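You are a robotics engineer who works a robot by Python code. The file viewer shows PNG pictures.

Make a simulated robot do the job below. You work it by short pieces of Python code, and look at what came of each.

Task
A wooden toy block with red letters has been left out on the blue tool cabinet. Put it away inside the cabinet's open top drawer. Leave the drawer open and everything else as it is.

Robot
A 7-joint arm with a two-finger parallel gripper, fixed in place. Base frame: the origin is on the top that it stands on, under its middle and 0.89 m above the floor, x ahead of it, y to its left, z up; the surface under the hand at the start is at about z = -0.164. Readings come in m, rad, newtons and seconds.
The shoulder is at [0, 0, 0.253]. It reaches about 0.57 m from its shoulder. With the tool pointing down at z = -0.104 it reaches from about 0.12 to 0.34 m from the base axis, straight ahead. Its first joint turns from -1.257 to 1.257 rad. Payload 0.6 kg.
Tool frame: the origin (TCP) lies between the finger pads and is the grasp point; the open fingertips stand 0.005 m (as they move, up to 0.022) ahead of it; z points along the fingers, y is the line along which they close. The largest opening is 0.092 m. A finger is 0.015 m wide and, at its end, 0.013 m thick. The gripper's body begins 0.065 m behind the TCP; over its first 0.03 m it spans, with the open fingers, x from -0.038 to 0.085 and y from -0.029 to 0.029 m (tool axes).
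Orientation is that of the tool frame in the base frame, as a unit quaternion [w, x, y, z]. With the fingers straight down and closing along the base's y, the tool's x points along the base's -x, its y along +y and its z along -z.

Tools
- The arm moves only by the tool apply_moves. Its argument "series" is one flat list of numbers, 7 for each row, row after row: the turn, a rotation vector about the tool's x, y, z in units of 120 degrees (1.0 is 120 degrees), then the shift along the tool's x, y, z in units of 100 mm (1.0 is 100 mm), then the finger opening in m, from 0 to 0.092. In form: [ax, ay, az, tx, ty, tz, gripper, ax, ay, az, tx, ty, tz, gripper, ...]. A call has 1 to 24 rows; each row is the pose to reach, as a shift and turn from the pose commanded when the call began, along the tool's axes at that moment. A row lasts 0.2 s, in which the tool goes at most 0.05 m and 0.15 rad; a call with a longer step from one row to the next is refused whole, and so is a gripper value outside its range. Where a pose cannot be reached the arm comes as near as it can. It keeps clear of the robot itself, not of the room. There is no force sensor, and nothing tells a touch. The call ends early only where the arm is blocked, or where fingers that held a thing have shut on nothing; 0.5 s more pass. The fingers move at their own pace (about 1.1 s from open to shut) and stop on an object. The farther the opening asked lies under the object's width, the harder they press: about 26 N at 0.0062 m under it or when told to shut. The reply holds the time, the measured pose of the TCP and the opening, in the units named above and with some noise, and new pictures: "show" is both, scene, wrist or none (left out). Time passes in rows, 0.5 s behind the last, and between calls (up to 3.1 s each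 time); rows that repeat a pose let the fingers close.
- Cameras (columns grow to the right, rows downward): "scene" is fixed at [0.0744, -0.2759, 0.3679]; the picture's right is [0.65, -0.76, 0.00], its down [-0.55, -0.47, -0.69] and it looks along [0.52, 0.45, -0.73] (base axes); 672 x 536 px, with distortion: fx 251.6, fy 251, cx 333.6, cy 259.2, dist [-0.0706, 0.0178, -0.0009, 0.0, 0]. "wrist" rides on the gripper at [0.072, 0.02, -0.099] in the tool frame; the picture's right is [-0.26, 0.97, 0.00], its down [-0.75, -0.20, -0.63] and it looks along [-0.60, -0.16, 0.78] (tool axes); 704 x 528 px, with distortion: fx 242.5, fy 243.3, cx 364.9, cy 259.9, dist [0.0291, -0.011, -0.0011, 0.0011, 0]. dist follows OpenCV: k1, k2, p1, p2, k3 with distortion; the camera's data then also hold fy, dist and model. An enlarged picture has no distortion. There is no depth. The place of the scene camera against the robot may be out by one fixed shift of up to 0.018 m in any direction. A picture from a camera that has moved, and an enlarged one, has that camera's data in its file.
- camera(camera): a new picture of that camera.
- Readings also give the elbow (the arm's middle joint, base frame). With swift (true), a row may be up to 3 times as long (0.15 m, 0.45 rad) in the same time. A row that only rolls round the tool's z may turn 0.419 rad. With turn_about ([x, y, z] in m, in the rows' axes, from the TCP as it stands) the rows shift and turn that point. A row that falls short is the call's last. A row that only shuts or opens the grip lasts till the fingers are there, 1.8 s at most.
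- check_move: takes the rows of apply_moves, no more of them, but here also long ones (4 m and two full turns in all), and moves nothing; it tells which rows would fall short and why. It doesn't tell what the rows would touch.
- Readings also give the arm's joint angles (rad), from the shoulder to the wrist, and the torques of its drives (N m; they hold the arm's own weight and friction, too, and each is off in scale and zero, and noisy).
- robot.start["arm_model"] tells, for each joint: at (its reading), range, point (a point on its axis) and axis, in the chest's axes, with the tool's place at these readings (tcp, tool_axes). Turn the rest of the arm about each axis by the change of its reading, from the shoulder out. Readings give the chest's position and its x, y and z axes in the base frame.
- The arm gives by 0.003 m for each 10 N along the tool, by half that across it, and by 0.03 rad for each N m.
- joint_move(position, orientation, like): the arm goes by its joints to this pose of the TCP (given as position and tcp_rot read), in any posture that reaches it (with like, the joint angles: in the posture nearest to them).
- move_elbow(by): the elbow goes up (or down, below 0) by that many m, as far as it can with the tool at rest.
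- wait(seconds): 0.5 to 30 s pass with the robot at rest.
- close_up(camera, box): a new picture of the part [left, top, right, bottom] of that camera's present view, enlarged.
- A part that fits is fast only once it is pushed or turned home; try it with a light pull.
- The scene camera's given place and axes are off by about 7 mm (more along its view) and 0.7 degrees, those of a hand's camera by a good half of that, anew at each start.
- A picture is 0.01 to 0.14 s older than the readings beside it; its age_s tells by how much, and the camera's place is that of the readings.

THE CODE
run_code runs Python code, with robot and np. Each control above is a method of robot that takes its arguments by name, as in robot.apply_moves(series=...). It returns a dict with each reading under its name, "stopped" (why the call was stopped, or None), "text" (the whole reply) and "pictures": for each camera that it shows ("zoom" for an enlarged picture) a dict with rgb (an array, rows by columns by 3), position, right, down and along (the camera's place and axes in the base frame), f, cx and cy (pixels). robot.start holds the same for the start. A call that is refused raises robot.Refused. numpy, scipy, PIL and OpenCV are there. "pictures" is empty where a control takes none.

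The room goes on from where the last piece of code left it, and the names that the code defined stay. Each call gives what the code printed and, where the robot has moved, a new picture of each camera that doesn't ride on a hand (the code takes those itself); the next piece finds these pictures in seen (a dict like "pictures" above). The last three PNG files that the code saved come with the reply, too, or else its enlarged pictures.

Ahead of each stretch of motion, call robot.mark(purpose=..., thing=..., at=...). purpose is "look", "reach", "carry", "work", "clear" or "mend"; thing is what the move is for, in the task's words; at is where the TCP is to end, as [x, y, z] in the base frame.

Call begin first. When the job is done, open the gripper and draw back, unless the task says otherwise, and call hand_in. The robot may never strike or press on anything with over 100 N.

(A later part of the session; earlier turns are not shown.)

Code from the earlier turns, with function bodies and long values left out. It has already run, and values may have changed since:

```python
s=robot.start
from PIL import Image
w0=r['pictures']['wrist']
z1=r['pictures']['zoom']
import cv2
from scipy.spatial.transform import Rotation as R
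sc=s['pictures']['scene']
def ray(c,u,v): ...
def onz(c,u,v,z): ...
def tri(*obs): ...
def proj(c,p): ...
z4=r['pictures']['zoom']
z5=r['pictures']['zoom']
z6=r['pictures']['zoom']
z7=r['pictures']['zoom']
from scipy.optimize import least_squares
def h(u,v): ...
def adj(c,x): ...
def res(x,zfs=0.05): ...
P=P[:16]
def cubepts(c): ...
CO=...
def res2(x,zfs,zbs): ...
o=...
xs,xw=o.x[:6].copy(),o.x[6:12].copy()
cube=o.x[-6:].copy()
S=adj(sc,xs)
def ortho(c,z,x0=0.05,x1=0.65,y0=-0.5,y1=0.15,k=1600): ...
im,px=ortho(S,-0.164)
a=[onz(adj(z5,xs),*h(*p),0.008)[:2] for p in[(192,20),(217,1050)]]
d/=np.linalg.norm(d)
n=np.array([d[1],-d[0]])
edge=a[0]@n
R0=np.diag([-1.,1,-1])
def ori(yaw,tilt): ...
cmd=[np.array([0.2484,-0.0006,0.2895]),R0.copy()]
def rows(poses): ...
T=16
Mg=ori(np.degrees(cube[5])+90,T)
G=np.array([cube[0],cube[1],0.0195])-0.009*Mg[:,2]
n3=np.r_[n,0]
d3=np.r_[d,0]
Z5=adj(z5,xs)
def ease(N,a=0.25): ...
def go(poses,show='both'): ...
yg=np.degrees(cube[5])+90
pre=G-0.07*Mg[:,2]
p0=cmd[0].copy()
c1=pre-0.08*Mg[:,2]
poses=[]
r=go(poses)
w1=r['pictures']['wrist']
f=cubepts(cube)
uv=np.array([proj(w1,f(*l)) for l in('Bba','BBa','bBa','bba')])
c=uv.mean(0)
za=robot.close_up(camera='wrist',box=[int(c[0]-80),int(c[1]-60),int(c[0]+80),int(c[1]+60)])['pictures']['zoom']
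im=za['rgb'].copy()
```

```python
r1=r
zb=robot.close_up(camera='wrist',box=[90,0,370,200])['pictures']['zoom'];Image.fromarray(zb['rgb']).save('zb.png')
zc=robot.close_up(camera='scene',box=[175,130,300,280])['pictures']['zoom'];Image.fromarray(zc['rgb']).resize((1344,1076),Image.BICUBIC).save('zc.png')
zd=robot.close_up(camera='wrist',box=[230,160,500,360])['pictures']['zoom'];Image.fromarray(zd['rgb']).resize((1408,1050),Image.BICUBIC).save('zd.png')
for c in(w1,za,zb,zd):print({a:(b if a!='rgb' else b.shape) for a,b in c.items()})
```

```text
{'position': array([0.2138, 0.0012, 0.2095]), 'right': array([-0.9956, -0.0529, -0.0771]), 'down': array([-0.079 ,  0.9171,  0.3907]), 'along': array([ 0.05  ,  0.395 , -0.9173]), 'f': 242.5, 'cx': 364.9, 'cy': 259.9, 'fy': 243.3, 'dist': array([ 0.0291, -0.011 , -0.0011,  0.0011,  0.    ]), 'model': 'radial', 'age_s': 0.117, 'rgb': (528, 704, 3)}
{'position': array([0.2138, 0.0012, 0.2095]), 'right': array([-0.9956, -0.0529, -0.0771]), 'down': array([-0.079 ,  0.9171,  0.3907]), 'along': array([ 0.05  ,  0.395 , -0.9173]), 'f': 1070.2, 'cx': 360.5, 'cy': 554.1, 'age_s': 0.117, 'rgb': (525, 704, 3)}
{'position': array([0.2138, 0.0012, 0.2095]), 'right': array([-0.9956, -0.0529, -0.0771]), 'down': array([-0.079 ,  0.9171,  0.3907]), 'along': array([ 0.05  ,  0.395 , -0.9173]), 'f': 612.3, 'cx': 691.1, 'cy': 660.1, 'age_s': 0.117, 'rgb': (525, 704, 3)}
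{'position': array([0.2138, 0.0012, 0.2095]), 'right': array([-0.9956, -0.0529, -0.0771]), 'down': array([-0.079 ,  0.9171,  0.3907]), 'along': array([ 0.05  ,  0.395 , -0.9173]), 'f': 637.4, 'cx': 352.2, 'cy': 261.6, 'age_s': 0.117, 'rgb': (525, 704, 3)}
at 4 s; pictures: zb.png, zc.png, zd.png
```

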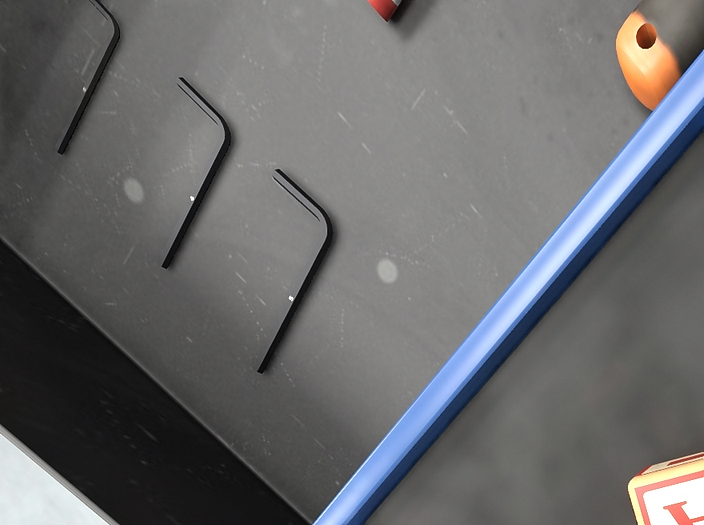

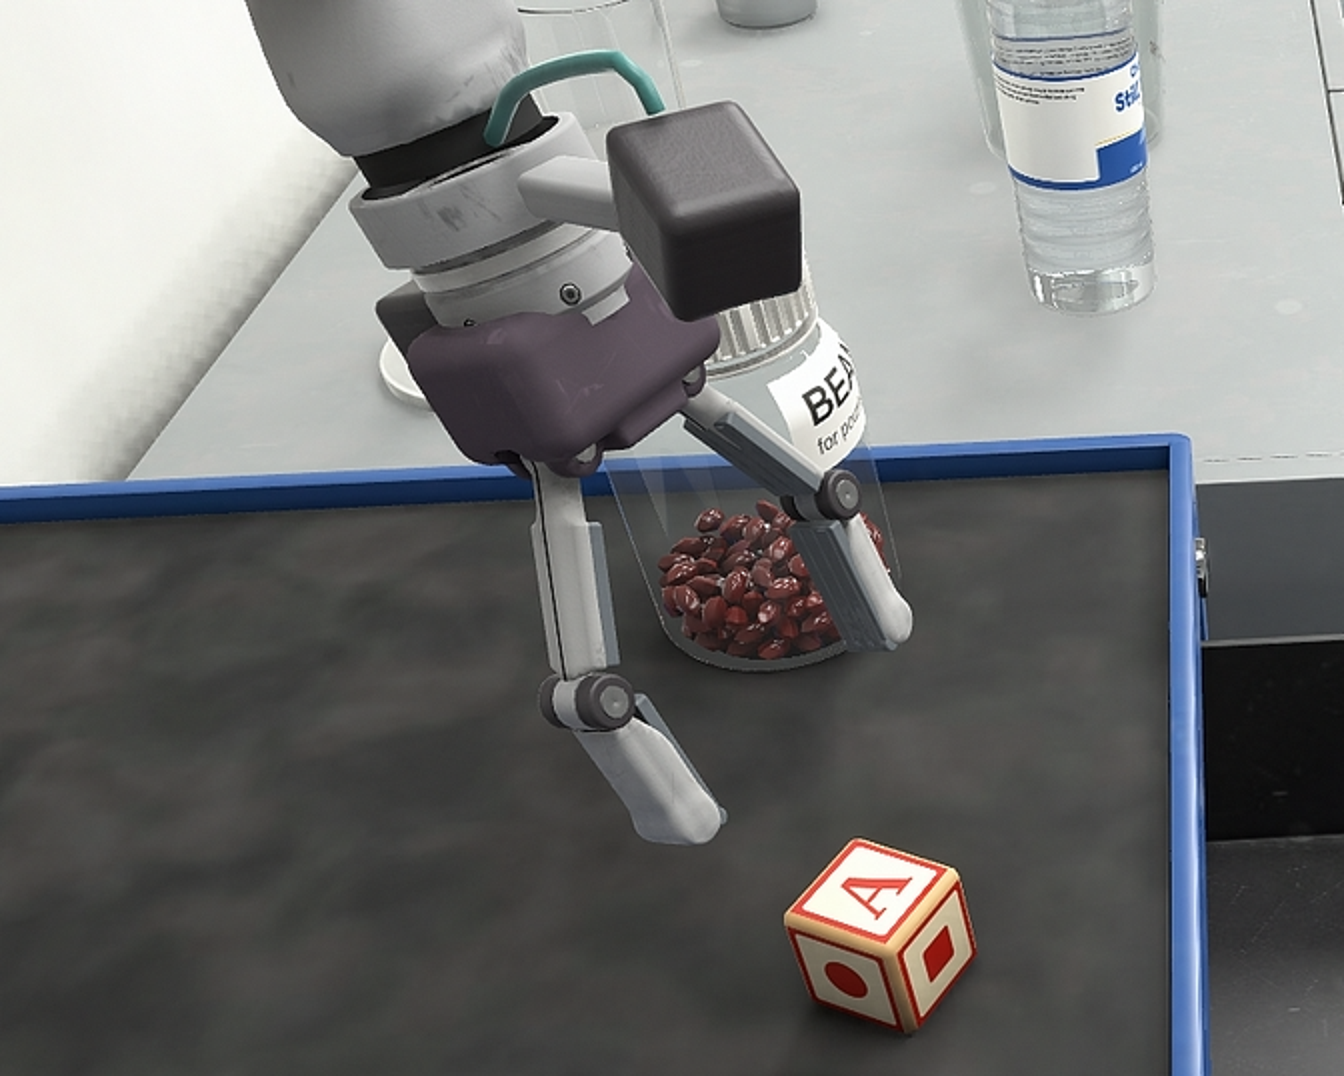

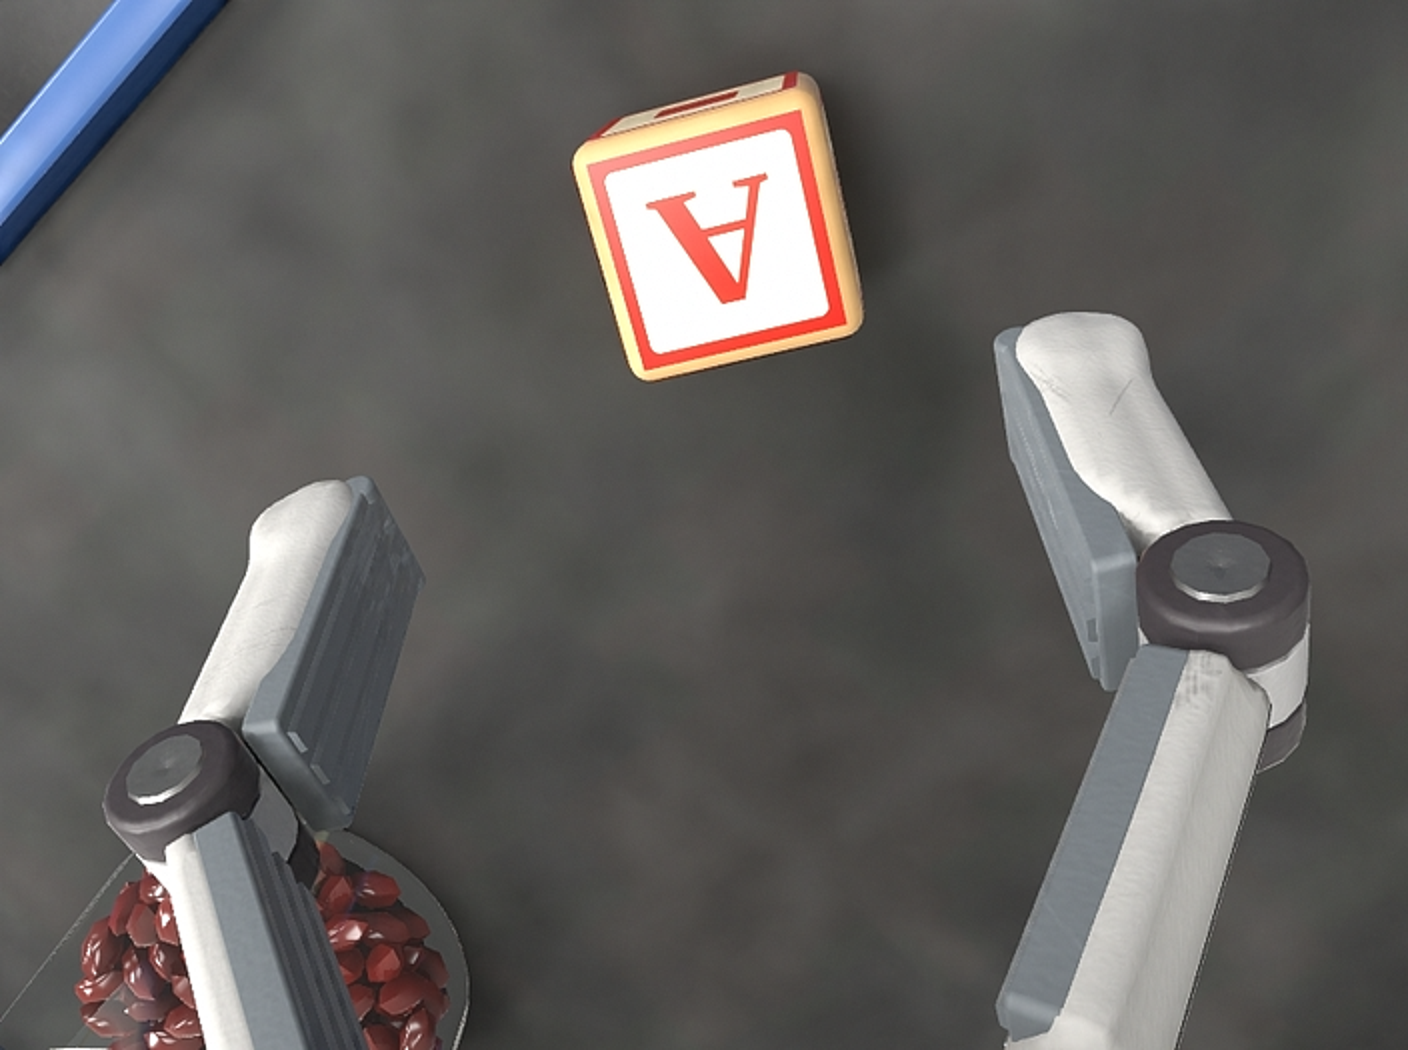

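```python
def pose(r):
    q=r['tcp_rot'];return np.array(r['position']),R.from_quat([q[1],q[2],q[3],q[0]]).as_matrix()
TP=[pose(s),pose(r1)]
def fproj(c,p):
    if 'dist' in c: return proj(c,p)
    q=p-c['position'];z=q@c['along'];return np.array([c['cx']+c['f']*(q@c['right'])/z,c['cy']+c['f']*(q@c['down'])/z])
def unpack(x):
    return dict(xs=x[:6],xw=x[6:12],zf=x[12],cube=x[13:19],pn=x[19:31].reshape(2,6),k=x[31:39],X=x[39:].reshape(-1,3))
def tp(U,i):
    p,M=TP[i];return p+U['pn'][i,:3],R.from_rotvec(U['pn'][i,3:]).as_matrix()@M
def wcam(U,c,i):
    p,M=TP[i];p2,M2=tp(U,i);c=dict(c);E=R.from_rotvec(U['xw'][3:]).as_matrix()
    c['position']=p2+M2@(M.T@(c['position']-p)+U['xw'][:3])
    for k in('right','down','along'):c[k]=M2@E@M.T@c[k]
    return c
OB=[]
for j,(a,b,f_) in enumerate(P): OB+=[('s',*a,('X',j),.001),(0,*b,('X',j),.001)]
for k,c,u,v,l in CO: OB.append(('s' if k=='s' else 0,c,u,v,('C',l),.001))
for u,v,l in[(441,207,'BBa'),(261,253,'bBa'),(311,426,'bba'),(481,388,'Bba')]: OB.append((1,za,u,v,('C',l),.001))
for u,v,j in[(387,271,1),(133.5,190,4),(260,372,6),(165,267,7),(61,153,8),(646,36,12)]: OB.append((1,zb,u,v,('X',j),.002))
OB+=[(1,zd,*h(1219,566),('K',1,1,1),.002),(1,zd,*h(165,768),('K',1,1,-1),.002),('s',zc,*h(615,702),('K',1,1,1),.001),('s',zc,*h(846,493),('K',1,1,-1),.001),
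(0,w0,514,281,('K',0,1,1),.006),(0,w0,225,335,('K',0,1,-1),.006),('s',z7,143,212,('K',0,-1,1),.003),('s',z7,423,245,('K',0,-1,-1),.003),
(1,zd,*h(368,478),('T',1,-1),.006),(1,zd,*h(426,577),('T',-1,-1),.006),(1,zd,*h(996,333),('T',1,1),.006),('s',zc,*h(893,650),('T',1,-1),.003),('s',zc,*h(848,651),('T',-1,-1),.003),('s',zc,*h(728,820),('T',1,1),.003)]
def res3(x):
    U=unpack(x);k=U['k'];f=cubepts(U['cube'])
    out=list(U['xs']/([.009]*3+[.009]*3))+list(U['xw']/([.003]*3+[.006]*3))+[(U['zf']+.164)/.003,U['cube'][2]/.003]+list((U['pn']/([.0007]*3+[.003]*3)).ravel())+[(k[5]-.0075)/.001,(k[6]-.0329)/.001]
    for (a,b,f_),p in zip(P,U['X']):
        if f_ is not None: out.append((p[2]-U['zf']-f_)/.0005)
    for who,c,u,v,w,sg in OB:
        c=adj(c,U['xs']) if who=='s' else wcam(U,c,who)
        if w[0]=='X':p=U['X'][w[1]]
        elif w[0]=='C':p=f(w[1])
        elif w[0]=='K':
            t,M=tp(U,w[1]);p=t+M@[w[2]*k[0],w[3]*k[1+2*w[1]],k[2+2*w[1]]]
        else:
            t,M=tp(U,1);p=t+M@[w[1]*k[5],w[2]*k[6],k[7]]
        out+=list((fproj(c,p)-[u,v])/c['f']/sg)
    return np.array(out)
x0=np.r_[xs,np.zeros(6),-.164,cube,np.zeros(12),.01,.055,-.03,.04,-.025,.0075,.0329,.012,o.x[13:-6]]
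o3=least_squares(res3,x0,x_scale=0.01,loss='soft_l1');U=unpack(o3.x)
print(o3.cost);[print(a,b) for a,b in U.items()];print(np.round(res3(o3.x)[-2*len(OB):].reshape(-1,2)[32:],1).tolist())
```

```text
Traceback (most recent call last):
  File "code11", line 40, in <module>
    o3=least_squares(res3,x0,x_scale=0.01,loss='soft_l1');U=unpack(o3.x)
  File "code11", line 32, in res3
    elif w[0]=='C':p=f(w[1])
                     ~^^^^^^
  File "code6", line 7, in <lambda>
    return lambda *l: C+M@np.array([{'a':a,'A':-a,'b':b,'B':-b}[k] for k in l])
                                    ~~~~~~~~~~~~~~~~~~~~~~~~~~~^^^
KeyError: 'Bba'
at 4 s; pictures: none, as the robot has not moved
```

```python
_cp=cubepts
def cubepts(c):
    g=_cp(c);return lambda *l:g(*''.join(l))
o3=least_squares(res3,x0,x_scale=0.01);U=unpack(o3.x)
print(o3.cost);[print(a,b) for a,b in U.items()];print(np.round(res3(o3.x)[-2*len(OB):].reshape(-1,2)[32:],1).tolist())
```

```text
107.57675845083078
xs [-0.0063 -0.0037 -0.0127  0.0121  0.015   0.0002]
xw [-0.0007  0.0028  0.0032 -0.0016 -0.001  -0.0012]
zf -0.17011668753125272
cube [ 0.2229  0.0323 -0.0037  0.0351  0.0028  0.3066]
pn [[-0.0028  0.0022  0.0005 -0.0023 -0.0005  0.0009]
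 [ 0.0028 -0.0022  0.0002  0.0043  0.0072  0.0006]]
k [ 0.0038  0.0553 -0.0367  0.0431 -0.0237  0.0066  0.0324  0.0121]
X [[ 0.2427 -0.2173 -0.1701]
 [ 0.4081 -0.054  -0.17  ]
 [ 0.4693 -0.2785 -0.1702]
 [ 0.4384 -0.3018 -0.1702]
 [ 0.5416 -0.0852 -0.17  ]
 [ 0.5896 -0.1775 -0.1702]
 [ 0.4912  0.0001 -0.1681]
 [ 0.5343 -0.0501 -0.1687]
 [ 0.5764 -0.0995 -0.1692]
 [ 0.1413 -0.3915 -0.1702]
 [ 0.1678 -0.4211 -0.17  ]
 [ 0.2698 -0.528  -0.1701]
 [ 0.2648 -0.141  -0.1377]
 [ 0.1329 -0.2821 -0.1647]
 [ 0.1808 -0.3275 -0.1374]
 [ 0.2521 -0.2987 -0.1366]]
[[-0.4, 0.5], [-1.3, -0.0], [-0.8, -0.3], [-0.2, 0.3], [-0.4, 0.4], [-0.8, 0.3], [0.4, 0.0], [0.0, -0.1], [-0.8, 0.1], [-1.0, 0.0], [0.4, -0.2], [0.2, -0.1], [-0.3, -0.2], [0.0, 0.3], [0.3, 0.0], [0.6, 1.2], [0.1, -0.5], [0.2, 0.3], [-0.7, 0.2], [-0.5, -1.2], [1.0, 0.2], [0.7, -0.1], [0.1, 0.3], [-0.3, 0.4], [-0.3, -0.0], [0.7, 0.3], [0.1, 0.5], [-0.1, 1.0], [-0.9, 1.1], [-1.0, 2.7], [2.4, 0.6], [1.7, -0.5], [6.4, 0.6], [1.8, -1.6], [-1.3, -1.4], [-2.2, -2.1], [-1.5, -1.3], [-0.3, -1.2], [0.9, -1.4], [1.3, -3.3]]
at 4 s; pictures: none, as the robot has not moved
```

```python
def res4(x,ps,rs,ws):
    r_=res3(x)
    r_[14:26]*=np.array(([.0007/ps]*3+[.003/rs]*3)*2); r_[6:12]*=ws
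    return r_
for ps,rs,ws in((.004,.008,1),(.01,.02,1),(.0007,.003,.2),(.003,.008,.5)):
    o4=least_squares(res4,o3.x,x_scale=0.01,args=(ps,rs,ws));U=unpack(o4.x)
    print('---',o4.cost);[print(a,b) for a,b in U.items() if a!='X']
    t,M=tp(U,1);c=U['cube'];C=np.array([c[0],c[1],c[2]+c[3]/2]);l=M.T@(C-t);print('in tool',l,'in reading frame',TP[1][0]+TP[1][1]@l)
    print(np.round(res3(o4.x)[-2*len(OB):].reshape(-1,2)[48:],1).tolist())
```

```text
--- 62.02845807353024
xs [-0.0068 -0.     -0.0059  0.0024  0.0109 -0.0028]
xw [-0.0023  0.0033 -0.0009  0.0026  0.0043  0.0027]
zf -0.16565462540800135
cube [0.2246 0.0324 0.0007 0.0351 0.0028 0.3054]
pn [[-0.0034  0.004   0.0015 -0.0041 -0.0107  0.0036]
 [ 0.0047 -0.004   0.0015  0.0049  0.0091  0.0005]]
k [ 0.003   0.0551 -0.0406  0.043  -0.0278  0.0064  0.0322  0.0074]
in tool [-0.0103  0.0032  0.0787] in reading frame [0.2206 0.036  0.0168]
[[-0.1, -0.4], [0.3, 0.6], [-0.5, 0.4], [-0.4, -1.0], [0.8, -0.1], [0.6, -0.1], [0.2, 0.0], [-0.3, 0.3], [-0.4, 0.0], [0.2, 0.0], [0.5, 0.3], [-0.1, 0.9], [0.4, 0.2], [-0.4, 2.3], [2.4, 0.4], [1.8, -0.8], [4.0, -0.0], [0.3, -0.7], [-1.4, -1.6], [-2.4, -2.5], [-1.5, -1.6], [-0.2, -1.6], [1.2, -1.8], [1.6, -3.9]]
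--- 57.43324352689962
xs [-0.0047 -0.0009 -0.0038  0.0015  0.0102 -0.0008]
xw [-0.0026  0.0036 -0.0006  0.0033  0.0108  0.0037]
zf -0.1655150326283595
cube [0.2269 0.0326 0.0012 0.0353 0.0028 0.3077]
pn [[-0.001   0.0043  0.0042 -0.004  -0.0179  0.0069]
 [ 0.0068 -0.0033  0.0035  0.0103  0.0115  0.0034]]
k [ 0.0029  0.0553 -0.0397  0.0432 -0.0268  0.0064  0.0324  0.0088]
in tool [-0.0098  0.0032  0.0802] in reading frame [0.221  0.0351 0.0155]
[[-0.1, -0.3], [0.3, 0.7], [-0.5, 0.4], [-0.4, -1.0], [0.8, -0.2], [0.6, -0.1], [0.2, -0.0], [-0.3, 0.2], [-0.4, 0.0], [0.2, 0.0], [0.5, 0.3], [-0.0, 0.9], [0.4, 0.1], [-0.2, 2.2], [2.4, 0.4], [1.8, -0.8], [3.7, -0.1], [0.3, -0.6], [-1.3, -1.6], [-2.3, -2.5], [-1.5, -1.6], [-0.2, -1.5], [1.2, -1.8], [1.6, -3.8]]
--- 106.08898768321423
xs [-0.0056 -0.0029 -0.0154  0.0119  0.0147  0.0003]
xw [-0.001   0.0027  0.0058 -0.0014 -0.0012 -0.0012]
zf -0.17083201893556105
cube [ 0.2231  0.032  -0.0051  0.035   0.0028  0.3067]
pn [[-0.0028  0.002   0.0003 -0.0024 -0.0004  0.001 ]
 [ 0.0028 -0.002   0.0005  0.0037  0.0069  0.0005]]
k [ 0.0038  0.0551 -0.0343  0.0429 -0.0214  0.0066  0.0323  0.0142]
in tool [-0.0095  0.0037  0.084 ] in reading frame [0.2208 0.0337 0.012 ]
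[[0.2, -0.5], [0.2, 0.3], [-0.7, 0.2], [-0.4, -1.1], [1.0, 0.2], [0.7, -0.1], [0.1, 0.3], [-0.3, 0.4], [-0.3, -0.0], [0.7, 0.3], [0.1, 0.6], [-0.2, 1.0], [-0.8, 1.1], [-1.0, 2.8], [2.4, 0.5], [1.7, -0.6], [6.3, 0.6], [1.8, -1.7], [-1.4, -1.4], [-2.2, -2.1], [-1.5, -1.3], [-0.3, -1.2], [1.0, -1.4], [1.3, -3.3]]
--- 62.263795550895445
xs [-0.0076 -0.0001 -0.0058  0.0027  0.0111 -0.0037]
xw [-0.0025  0.0036 -0.0017  0.0039  0.0075  0.0046]
zf -0.16569070578701914
cube [0.2242 0.0324 0.0006 0.0352 0.0028 0.3043]
pn [[-0.0036  0.004   0.0009 -0.0028 -0.0136  0.0044]
 [ 0.0044 -0.004   0.0008  0.0071  0.012   0.0009]]
k [ 0.003   0.0551 -0.0413  0.0431 -0.0284  0.0064  0.0323  0.007 ]
in tool [-0.01    0.0031  0.0781] in reading frame [0.2208 0.0358 0.0175]
[[-0.1, -0.4], [0.3, 0.6], [-0.5, 0.4], [-0.4, -1.0], [0.9, -0.1], [0.6, -0.1], [0.2, 0.0], [-0.3, 0.3], [-0.4, 0.0], [0.2, 0.0], [0.5, 0.2], [-0.1, 1.0], [0.4, 0.1], [-0.3, 2.4], [2.4, 0.5], [1.9, -0.7], [3.8, -0.1], [0.4, -0.6], [-1.3, -1.5], [-2.3, -2.5], [-1.4, -1.6], [-0.2, -1.5], [1.2, -1.7], [1.6, -3.8]]
at 4 s; pictures: none, as the robot has not moved
```

```python
OB=[(a,b,c_,d_,(('K',0,1,w[3]) if w[0]=='K' and w[2]==-1 else w),sg) for a,b,c_,d_,w,sg in OB]
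for ps,rs,ws in((.0007,.003,1),(.0007,.003,.3),(.004,.008,1),(.0015,.004,.7)):
    o4=least_squares(res4,o3.x,x_scale=0.01,args=(ps,rs,ws));U=unpack(o4.x)
    print('---',o4.cost);[print(a,b) for a,b in U.items() if a!='X']
    t,M=tp(U,1);c=U['cube'];C=np.array([c[0],c[1],c[2]+c[3]/2]);l=M.T@(C-t);print('in tool',l,'in reading frame',TP[1][0]+TP[1][1]@l)
    print(np.round(res3(o4.x)[-2*len(OB):].reshape(-1,2)[48:],1).tolist())
```

```text
--- 22.750970715302927
xs [-0.0099  0.0017 -0.0114  0.0036  0.0063 -0.0039]
xw [ 0.0047  0.0031  0.0009 -0.0007 -0.0056 -0.0007]
zf -0.16396570404953068
cube [0.2216 0.0303 0.0009 0.0348 0.0028 0.3059]
pn [[-0.0001  0.0002  0.     -0.0022 -0.0013  0.0008]
 [ 0.0001 -0.0002  0.      0.0001  0.0017 -0.0001]]
k [ 0.0088  0.0556 -0.0386  0.0432 -0.0261  0.0075  0.0337  0.0135]
in tool [-0.0047  0.004   0.0789] in reading frame [0.2216 0.0305 0.0183]
[[-0.0, -0.1], [0.6, 0.5], [-0.5, -0.1], [-0.7, -1.2], [0.8, 0.0], [0.6, -0.1], [0.1, -0.0], [-0.4, 0.2], [-0.4, -0.0], [0.4, 0.3], [-0.7, 0.4], [-0.5, 0.7], [-0.0, 0.4], [1.2, 0.5], [1.8, -0.1], [1.8, -1.3], [0.5, -0.3], [-0.7, -0.5], [0.2, -0.1], [-0.2, 0.1], [-0.2, 0.2], [-0.2, 0.3], [0.0, 0.1], [0.2, -0.3]]
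--- 20.490046911331426
xs [-0.0101  0.0015 -0.0114  0.0037  0.0059 -0.004 ]
xw [ 0.0051  0.0032  0.001  -0.0005 -0.007  -0.0005]
zf -0.16415038185069902
cube [0.2216 0.0302 0.0007 0.0348 0.0027 0.3058]
pn [[-0.      0.0001  0.0001 -0.002  -0.0004  0.0009]
 [ 0.0001 -0.0001 -0.     -0.0006  0.0012 -0.0002]]
k [ 0.009   0.0557 -0.0385  0.0433 -0.026   0.0076  0.0338  0.0136]
in tool [-0.0046  0.004   0.079 ] in reading frame [0.2216 0.0304 0.0181]
[[-0.0, -0.1], [0.6, 0.6], [-0.4, -0.1], [-0.7, -1.2], [0.8, -0.0], [0.6, -0.1], [0.1, -0.1], [-0.4, 0.2], [-0.5, -0.0], [0.4, 0.2], [-0.7, 0.3], [-0.4, 0.7], [-0.0, 0.4], [1.3, 0.4], [1.8, -0.1], [1.8, -1.2], [0.5, -0.3], [-0.6, -0.5], [0.2, -0.1], [-0.1, 0.2], [-0.2, 0.2], [-0.2, 0.3], [-0.0, 0.1], [0.2, -0.2]]
--- 21.235158672875855
xs [-0.0087  0.0018 -0.0105  0.0011  0.006  -0.0028]
xw [ 0.004   0.0032  0.0003 -0.0005 -0.0022  0.    ]
zf -0.16358566521756157
cube [0.2226 0.0299 0.0009 0.0348 0.0028 0.3072]
pn [[ 0.0005  0.0005 -0.0002 -0.0043 -0.0053  0.0028]
 [ 0.0012 -0.0009 -0.0001  0.0011  0.0027  0.0017]]
k [ 0.0083  0.0555 -0.039   0.0432 -0.0264  0.0075  0.0336  0.0129]
in tool [-0.0048  0.0039  0.0786] in reading frame [0.2216 0.0307 0.0184]
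[[-0.1, -0.2], [0.6, 0.5], [-0.5, -0.0], [-0.7, -1.2], [0.8, -0.0], [0.6, -0.1], [0.1, -0.1], [-0.4, 0.2], [-0.5, -0.0], [0.4, 0.3], [-0.6, 0.3], [-0.4, 0.8], [0.1, 0.4], [1.2, 0.5], [1.8, -0.0], [1.8, -1.1], [0.4, -0.3], [-0.8, -0.3], [0.1, -0.2], [-0.3, 0.0], [-0.3, 0.1], [-0.1, 0.2], [0.1, -0.1], [0.3, -0.5]]
--- 21.140652364011085
xs [-0.0099  0.0016 -0.0108  0.0028  0.0062 -0.0039]
xw [ 0.0047  0.0032  0.0006 -0.0005 -0.0057 -0.0004]
zf -0.16393507185021097
cube [0.2217 0.0302 0.0009 0.0348 0.0028 0.3059]
pn [[-0.      0.0004  0.0001 -0.0028 -0.0015  0.0013]
 [ 0.0003 -0.0004 -0.     -0.0004  0.0018  0.0001]]
k [ 0.0087  0.0556 -0.0389  0.0433 -0.0264  0.0075  0.0337  0.0132]
in tool [-0.0048  0.004   0.0787] in reading frame [0.2215 0.0307 0.0183]
[[-0.1, -0.1], [0.6, 0.6], [-0.4, -0.0], [-0.7, -1.2], [0.8, -0.0], [0.6, -0.1], [0.1, -0.0], [-0.4, 0.2], [-0.5, -0.0], [0.4, 0.2], [-0.7, 0.3], [-0.4, 0.7], [0.0, 0.4], [1.3, 0.4], [1.8, -0.1], [1.8, -1.2], [0.5, -0.3], [-0.7, -0.4], [0.2, -0.2], [-0.2, 0.1], [-0.2, 0.1], [-0.2, 0.2], [0.0, 0.0], [0.3, -0.4]]
at 4 s; pictures: none, as the robot has not moved
```

```python
G=np.array([0.2218,0.0304,0.020])-0.009*Mg[:,2]
robot.mark(purpose='reach',thing='wooden toy block with red letters',at=[float(v) for v in G])
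p0=cmd[0].copy();c1=G-0.04*Mg[:,2]
poses=[((1-t)**2*p0+2*t*(1-t)*c1+t*t*G,Mg,0.066) for t in ease(7,0.4)]
poses.append((G,Mg,0.026))
r=go(poses);r2=r
w2=r['pictures']['wrist'];Image.fromarray(w2['rgb']).save('w2.png')
ze=robot.close_up(camera='scene',box=[215,205,315,285])['pictures']['zoom'];Image.fromarray(ze['rgb']).save('ze.png')
```

```text
t: 7.4
position: [0.2203, 0.0328, 0.0296]
tcp_rot: [0.081, 0.8, -0.584, 0.114]
finger_gap: 0.0342
joint angles: [-0.702, 0.764, -0.365, 2.121, 0.033, 0.323, -1.459]
joint torques: [-0.16, -3.53, -0.72, -0.85, 0.34, 0.07, 0.05]
elbow: [0.1152, 0.0887, 0.3771]
joints allow a turn about the tool's z of: [4.538, -1.571]
chest position: [0.0007, 0.001, 0.2534]
chest axes: [[1.0, 0.0, 0.0], [0.0, 1.0, 0.0], [0.0, 0.0, 1.0]]
at 7 s; pictures: scene, w2.png, ze.png
```

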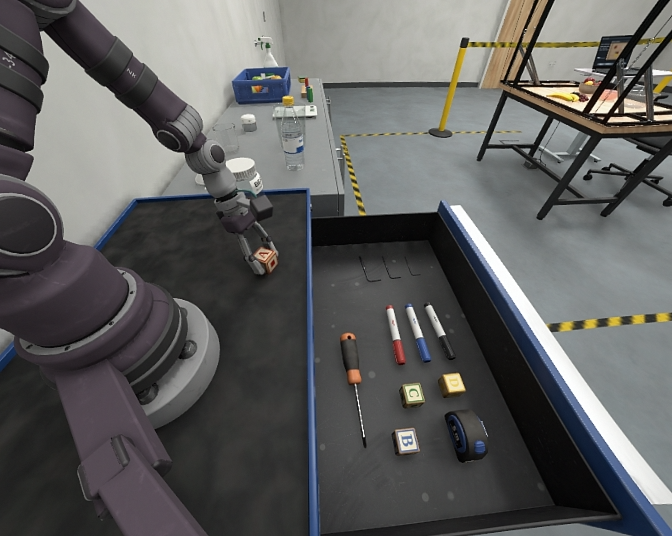

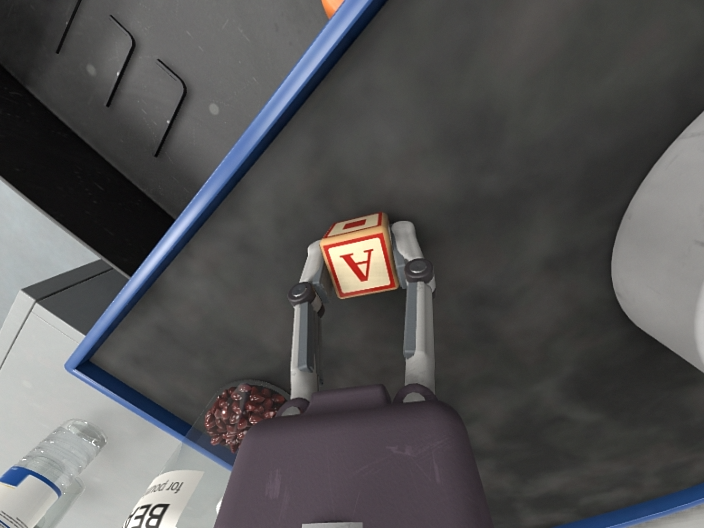

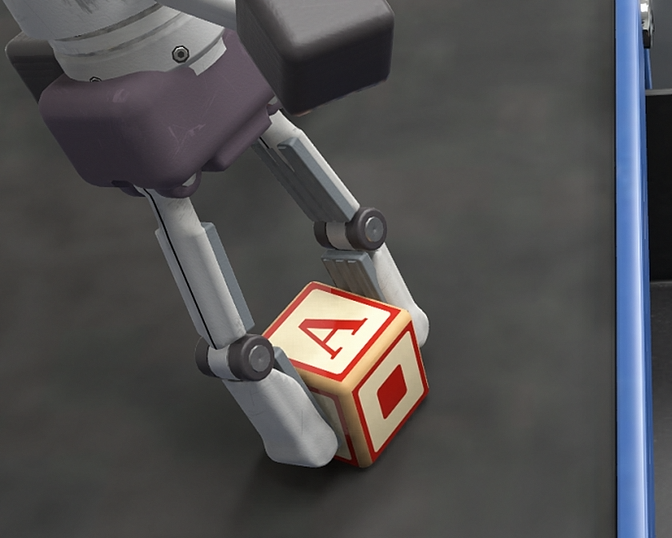

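```python
xs=U['xs'];Z5=adj(z5,xs)
edge=np.mean([onz(Z5,*h(*p),0.007)@n3 for p in[(192,20),(203,500),(217,1050)]]);print('edge',edge)
for nm,u,v,z in[('handle',388,490,-0.148),('handle',401,595,-0.15),('handle end',345,394,-0.148),('marker',553,525,-0.155),('marker',533,435,-0.155),('marker',504,288,-0.155),('C',578,618,-0.13)]:
    p=onz(Z5,*h(u,v),z);print(nm,round(p@n3,4),round(p@d3,4))
# lip height
for z in(0.005,0.01,0.015):
    print(z,onz(wcam(U,z6,0),*h(880,340),z)@n3,onz(wcam(U,zb,1),470,330,z)@n3)
yp=133;Mp=ori(yp,T)
Cp=n3*0.341+d3*0.062+[0,0,-0.164+0.020];Pl=Cp-0.009*Mp[:,2];print(Cp,Pl)
above=Pl+[0,0,0.045]
from scipy.interpolate import BSpline
ctrl=np.array([G,G+[0,0,0.05],G+(Pl-G)*[.3,.3,0]+[0,0,0.055],G+(Pl-G)*[.85,.85,0]+[0,0,0.05],np.r_[Pl[:2],0.02],above])
sp=BSpline(np.r_[[0]*4,1/3,2/3,[1]*4],ctrl,3);uu=np.linspace(0,1,600);pts=sp(uu);L=np.r_[0,np.cumsum(np.linalg.norm(np.diff(pts,axis=0),axis=1))]
carry=[]
for t in ease(20,0.3):
    p=sp(np.interp(t*L[-1],L,uu));fr=np.clip(np.linalg.norm((p-G)[:2])/np.linalg.norm((Pl-G)[:2]),0,1)
    carry.append((p,ori(yg+(yp-yg)*fr,T),0.026));print(p,round(p@n3-edge,3))
print(robot.check_move(series=rows(carry+[(Pl,Mp,0.026)]))['text'])
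wr=Pl-0.184*Mp[:,2];print('wrist',wr,wr@n3-edge,np.linalg.norm(wr-[0,0,.253]))
```

```text
edge 0.22114873487170017
handle 0.3022 0.0529
handle 0.3014 0.0056
handle end 0.2873 0.1042
marker 0.3794 0.0326
marker 0.3807 0.0777
marker 0.3851 0.1645
C 0.3734 -0.0158
0.005 0.22182719734319462 0.22251095550171004
0.01 0.22030694596068048 0.22083479367296371
0.015 0.21878669457816638 0.2191586318442174
[ 0.285  -0.1972 -0.144 ] [ 0.2833 -0.1954 -0.1353]
[0.2211 0.0327 0.0319] -0.088
[0.2213 0.0319 0.0415] -0.087
[0.2224 0.0277 0.0561] -0.083
[0.2258 0.0154 0.071 ] -0.072
[ 0.2315 -0.0054  0.0791] -0.054
[ 0.238  -0.0292  0.0814] -0.032
[ 0.2446 -0.0535  0.0816] -0.01
[ 0.2512 -0.0777  0.0809] 0.011
[ 0.2578 -0.1019  0.0786] 0.033
[ 0.2643 -0.1257  0.0738] 0.055
[ 0.2705 -0.1484  0.0651] 0.075
[ 0.2758 -0.1679  0.0503] 0.093
[ 0.2793 -0.1807  0.0292] 0.104
[ 0.2813 -0.188   0.0052] 0.111
[ 0.2824 -0.192  -0.0193] 0.114
[ 0.283  -0.194  -0.0424] 0.116
[ 0.2832 -0.195  -0.0622] 0.117
[ 0.2833 -0.1953 -0.0775] 0.117
[ 0.2833 -0.1954 -0.0871] 0.117
[ 0.2833 -0.1954 -0.0903] 0.117
every row is in reach
wrist [ 0.2487 -0.1583  0.0415] 0.06668614742636775 0.36283695749491485
at 7 s; pictures: scene
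```

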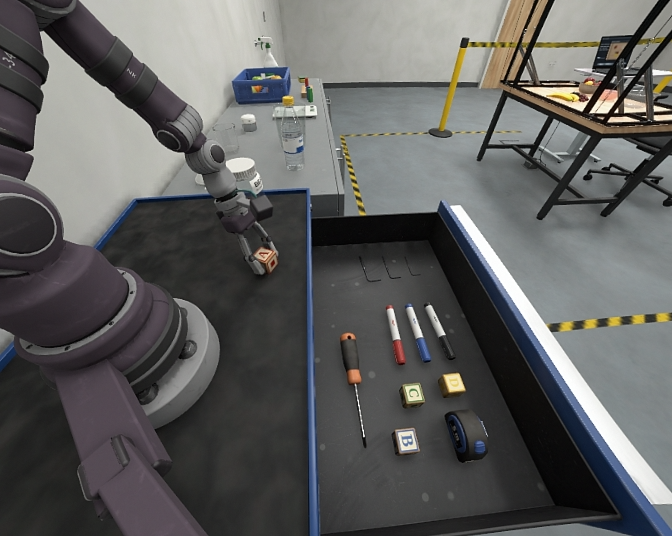

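```python
robot.mark(purpose='carry',thing='wooden toy block with red letters',at=[float(v) for v in Pl])
r=go(carry);r3=r
w3=r['pictures']['wrist'];Image.fromarray(w3['rgb']).save('w3.png')
zf_=robot.close_up(camera='scene',box=[280,260,480,420])['pictures']['zoom'];Image.fromarray(zf_['rgb']).save('zf.png')
zg=robot.close_up(camera='wrist',box=[230,110,530,335])['pictures']['zoom'];Image.fromarray(zg['rgb']).save('zg.png')
```

```text
t: 12.0
position: [0.2831, -0.1948, -0.0914]
tcp_rot: [0.056, 0.909, -0.394, 0.126]
finger_gap: 0.0259
joint angles: [0.307, 1.555, -0.503, 1.173, -0.356, 0.15, -2.477]
joint torques: [0.22, -4.66, -1.04, -1.5, 0.26, -0.1, 0.08]
elbow: [0.1785, -0.0673, 0.2362]
joints allow a turn about the tool's z of: [6.283, -1.396]
chest position: [0.0007, 0.001, 0.2534]
chest axes: [[1.0, 0.0, 0.0], [0.0, 1.0, 0.0], [0.0, 0.0, 1.0]]
stopped in row 20: the held thing left the tool; the commanded pose is now the measured one
at 12 s; pictures: scene, w3.png, zf.png, zg.png
```

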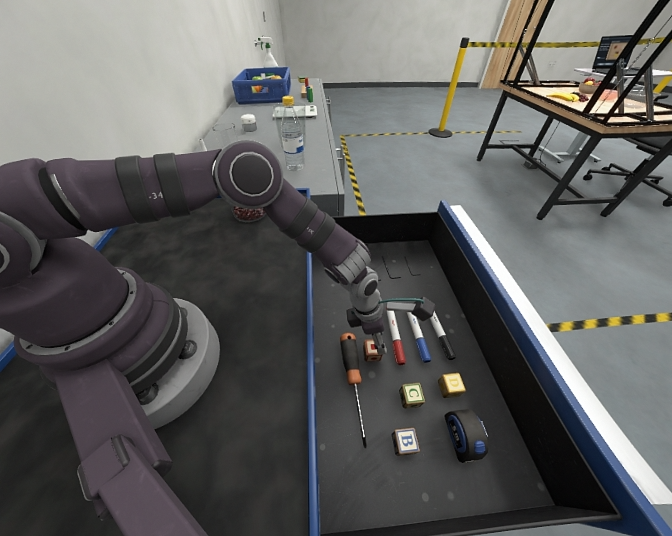

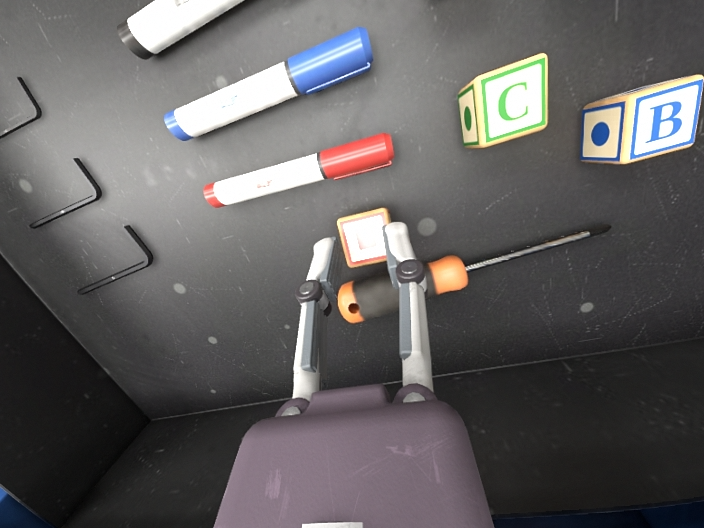

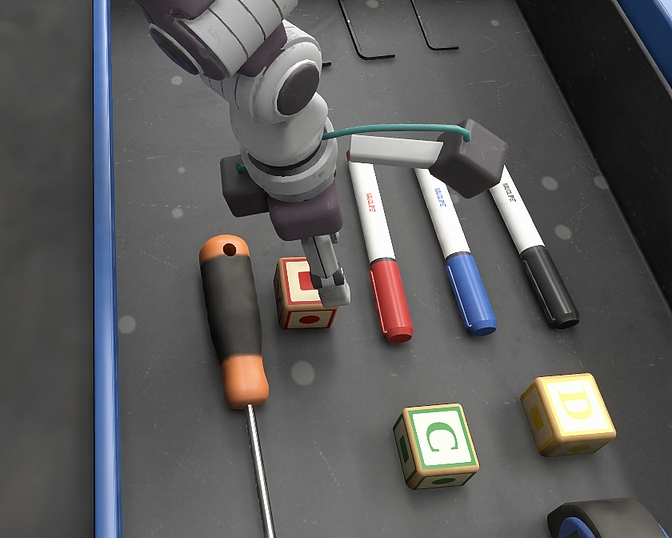

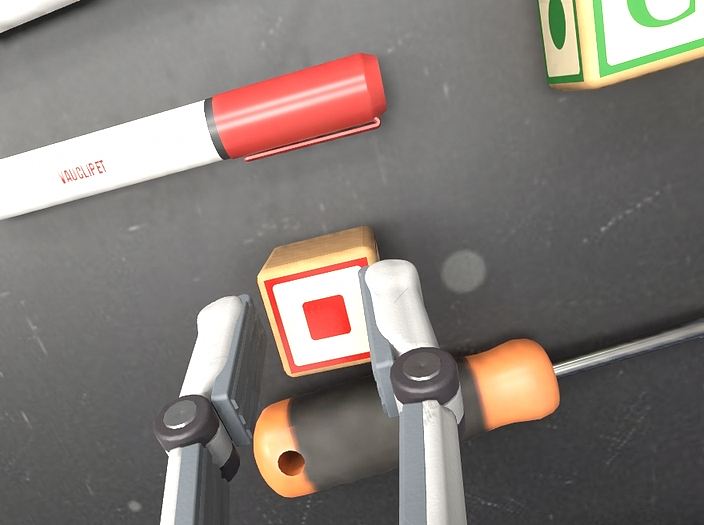

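```python
TP.append(pose(r3));cmd[0],cmd[1]=pose(r3)
U['pn']=np.vstack([U['pn'][:2],np.zeros(6)])
zh=robot.close_up(camera='scene',box=[335,320,410,380])['pictures']['zoom'];Image.fromarray(zh['rgb']).save('zh.png')
zi=robot.close_up(camera='wrist',box=[300,195,440,300])['pictures']['zoom'];Image.fromarray(zi['rgb']).save('zi.png')
z5b=robot.close_up(camera='scene',box=[320,240,520,480])['pictures']['zoom']
Image.fromarray(np.hstack([z5['rgb'],z5b['rgb'],((z5['rgb'].astype(int)+z5b['rgb'])//2).astype(np.uint8)])).save('cmp.png')
```

```text
at 12 s; pictures: zh.png, zi.png
```

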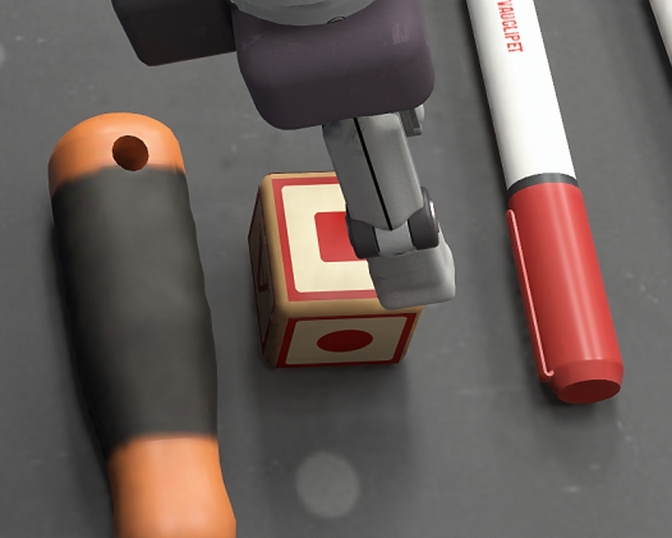

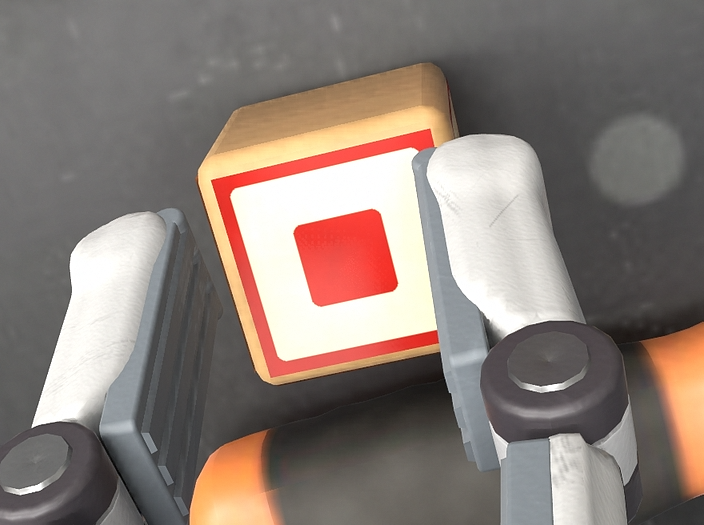

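View /workdir/runs/start0/cmp.png

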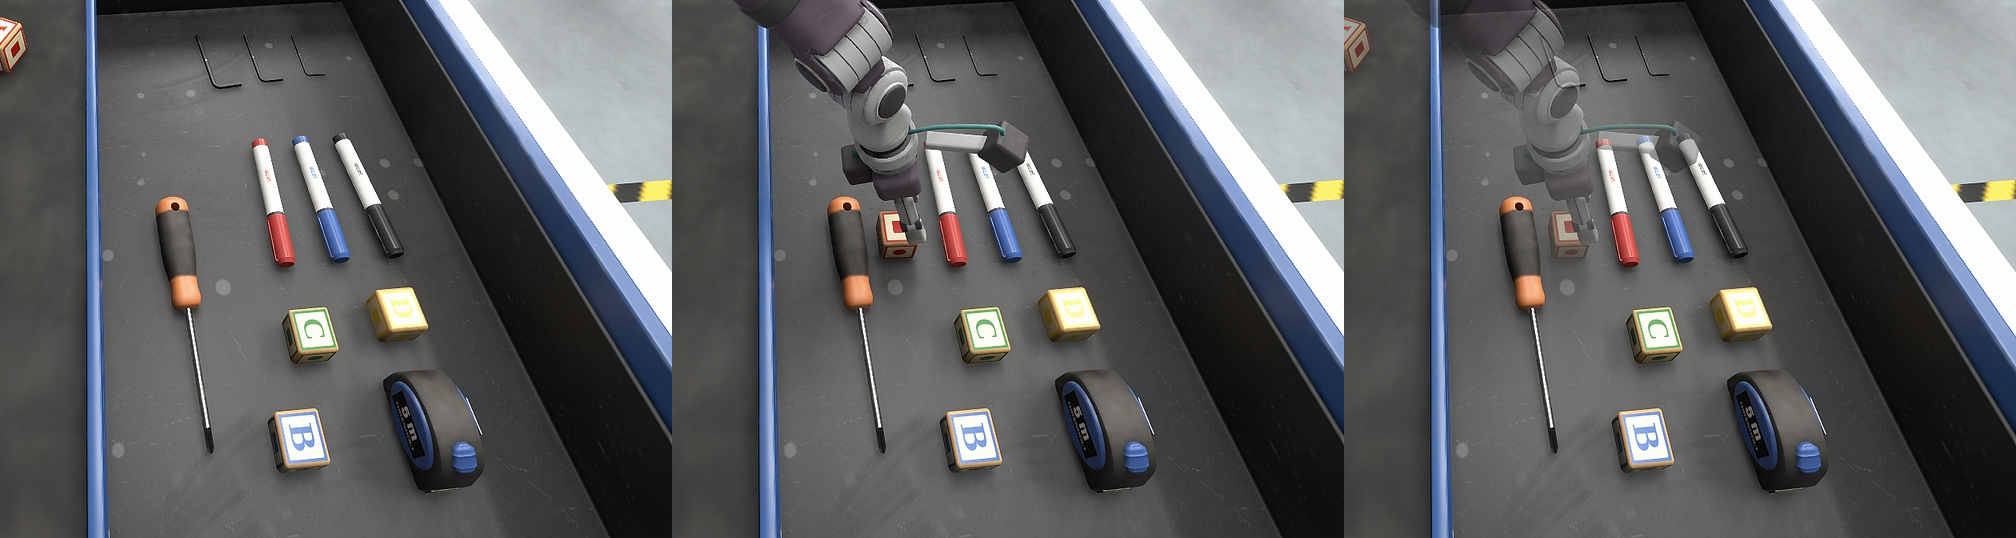

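```python
A=adj(zh,xs);B=wcam(U,zi,2)
for a,b in[((272,179),(271,377)),((346,341),None),((289,301),None),(None,(211,180)),(None,(430,129)),(None,(346,258))]:
    if a and b:
        p,e=tri((A,*a),(B,*b));print('tri',p,e,p@n3,p@d3)
    if a: p=onz(A,*a,-0.129);print('scene',p,round(p@n3,4),round(p@d3,4))
    if b: p=onz(B,*b,-0.129);print('wrist',p,round(p@n3,4),round(p@d3,4))
print(tri((A,328,484),(B,638,158)), U['X'][0])
print(onz(A,130,152,U['X'][12][2]),U['X'][12])
```

```text
tri [ 0.2791 -0.1722 -0.127 ] [np.float64(0.0012297631687149214), np.float64(0.001229763168714937)] 0.31914890714193234 0.07554287919399663
scene [ 0.2793 -0.1729 -0.129 ] 0.3198 0.0752
wrist [ 0.2793 -0.17   -0.129 ] 0.3177 0.0772
scene [ 0.2588 -0.2078 -0.129 ] 0.33 0.036
scene [ 0.258  -0.1928 -0.129 ] 0.3188 0.046
wrist [ 0.2995 -0.1916 -0.129 ] 0.3473 0.0762
wrist [ 0.278  -0.2117 -0.129 ] 0.3463 0.0467
wrist [ 0.2788 -0.1909 -0.129 ] 0.3321 0.062
(array([ 0.2426, -0.2174, -0.1629]), [np.float64(0.0011394184933753858), np.float64(0.00113941849337538)]) [ 0.2426 -0.2181 -0.1639]
[ 0.2638 -0.1425 -0.1312] [ 0.2642 -0.1422 -0.1312]
at 12 s; pictures: none, as the robot has not moved
```

```python
p0=cmd[0].copy();M0=cmd[1].copy();end=np.array([0.270,-0.180,0.12])
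robot.mark(purpose='clear',thing='wooden toy block with red letters',at=[float(v) for v in end])
poses=[(p0+(end-p0)*t,M0,min(0.092,0.026+0.011*(i+1))) for i,t in enumerate(ease(11,0.35))]
ck=robot.check_move(series=rows(poses))['text'];print(ck)
if 'every row is in reach' in ck:
    r=go(poses)
    Image.fromarray(r['pictures']['wrist']['rgb']).save('w4.png')
    zj=robot.close_up(camera='scene',box=[290,190,672,536])['pictures']['zoom']
    Image.fromarray(np.hstack([z1['rgb'],zj['rgb']])).save('cmp2.png')
    zk=robot.close_up(camera='scene',box=[200,140,470,350])['pictures']['zoom']
    Image.fromarray(np.hstack([z4['rgb'],zk['rgb']])).save('cmp3.png')
```

```text
every row is in reach
t: 14.9
position: [0.271, -0.181, 0.1211]
tcp_rot: [0.057, 0.909, -0.393, 0.128]
finger_gap: 0.0914
joint angles: [0.038, 0.67, -0.796, 1.719, -0.487, 0.555, -2.635]
joint torques: [-0.43, -4.38, -1.28, -2.11, 0.12, -0.11, 0.06]
elbow: [0.1304, -0.0186, 0.3908]
joints allow a turn about the tool's z of: [6.109, -0.698]
chest position: [0.0007, 0.001, 0.2534]
chest axes: [[1.0, 0.0, 0.0], [0.0, 1.0, 0.0], [0.0, 0.0, 1.0]]
at 15 s; pictures: scene, w4.png, cmp2.png, cmp3.png
```

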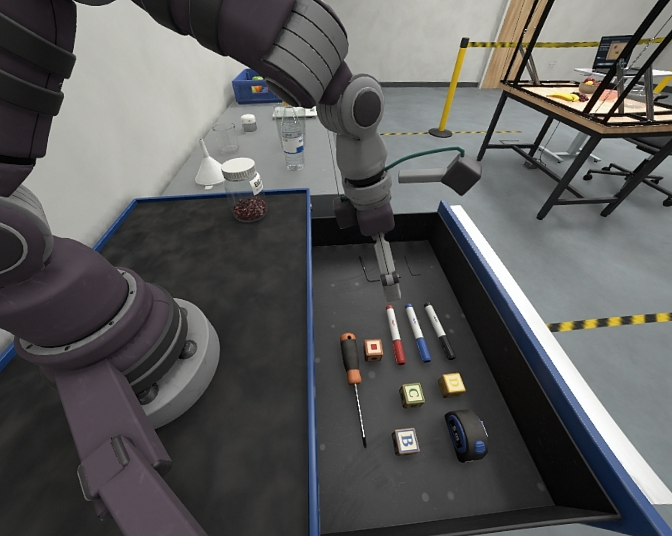

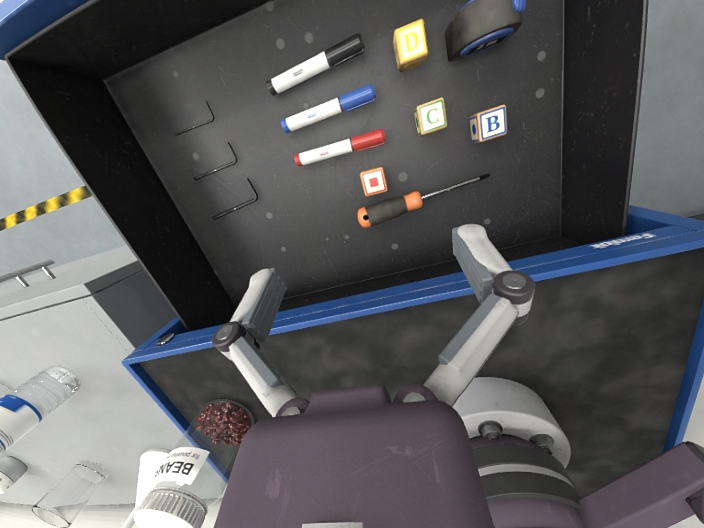

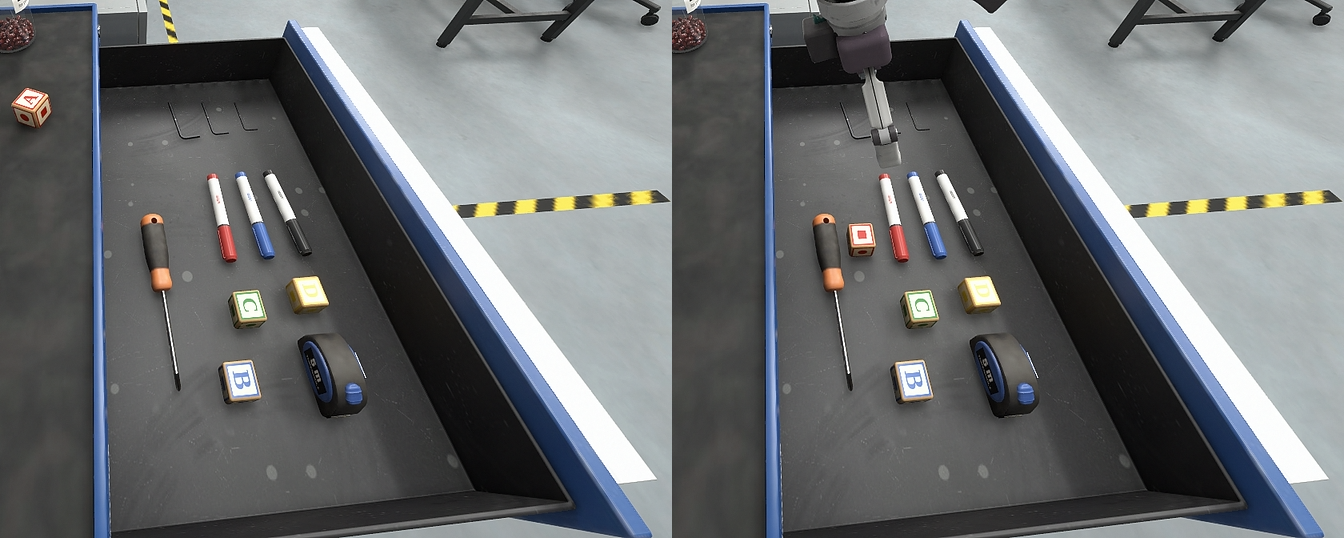

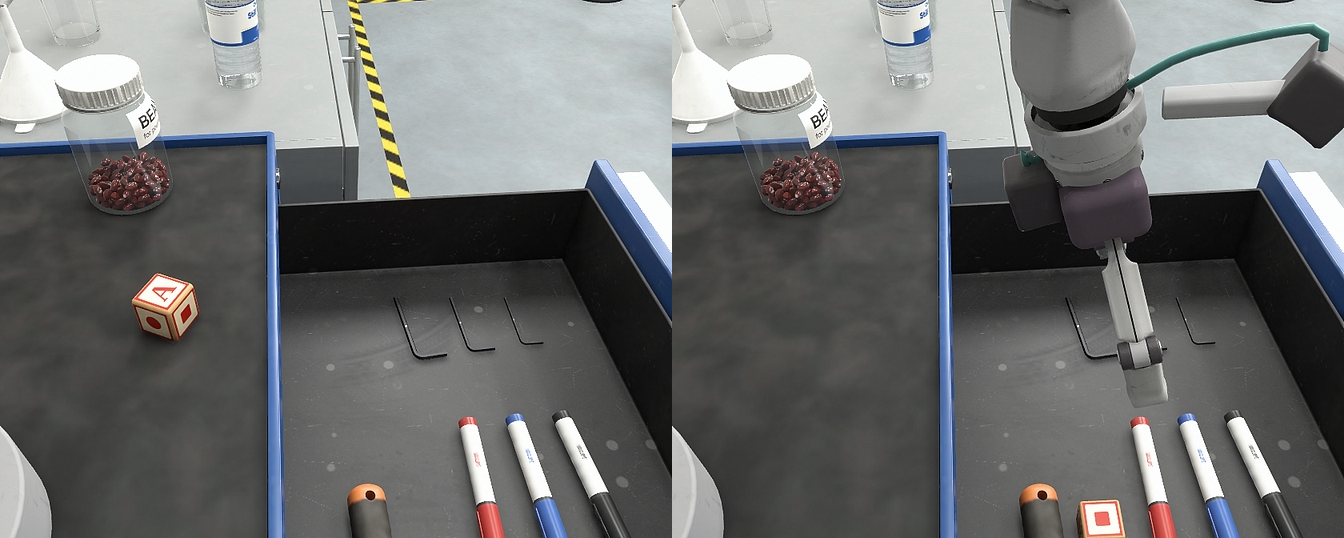

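Request:
hand_in()

```text
Handed in.
```

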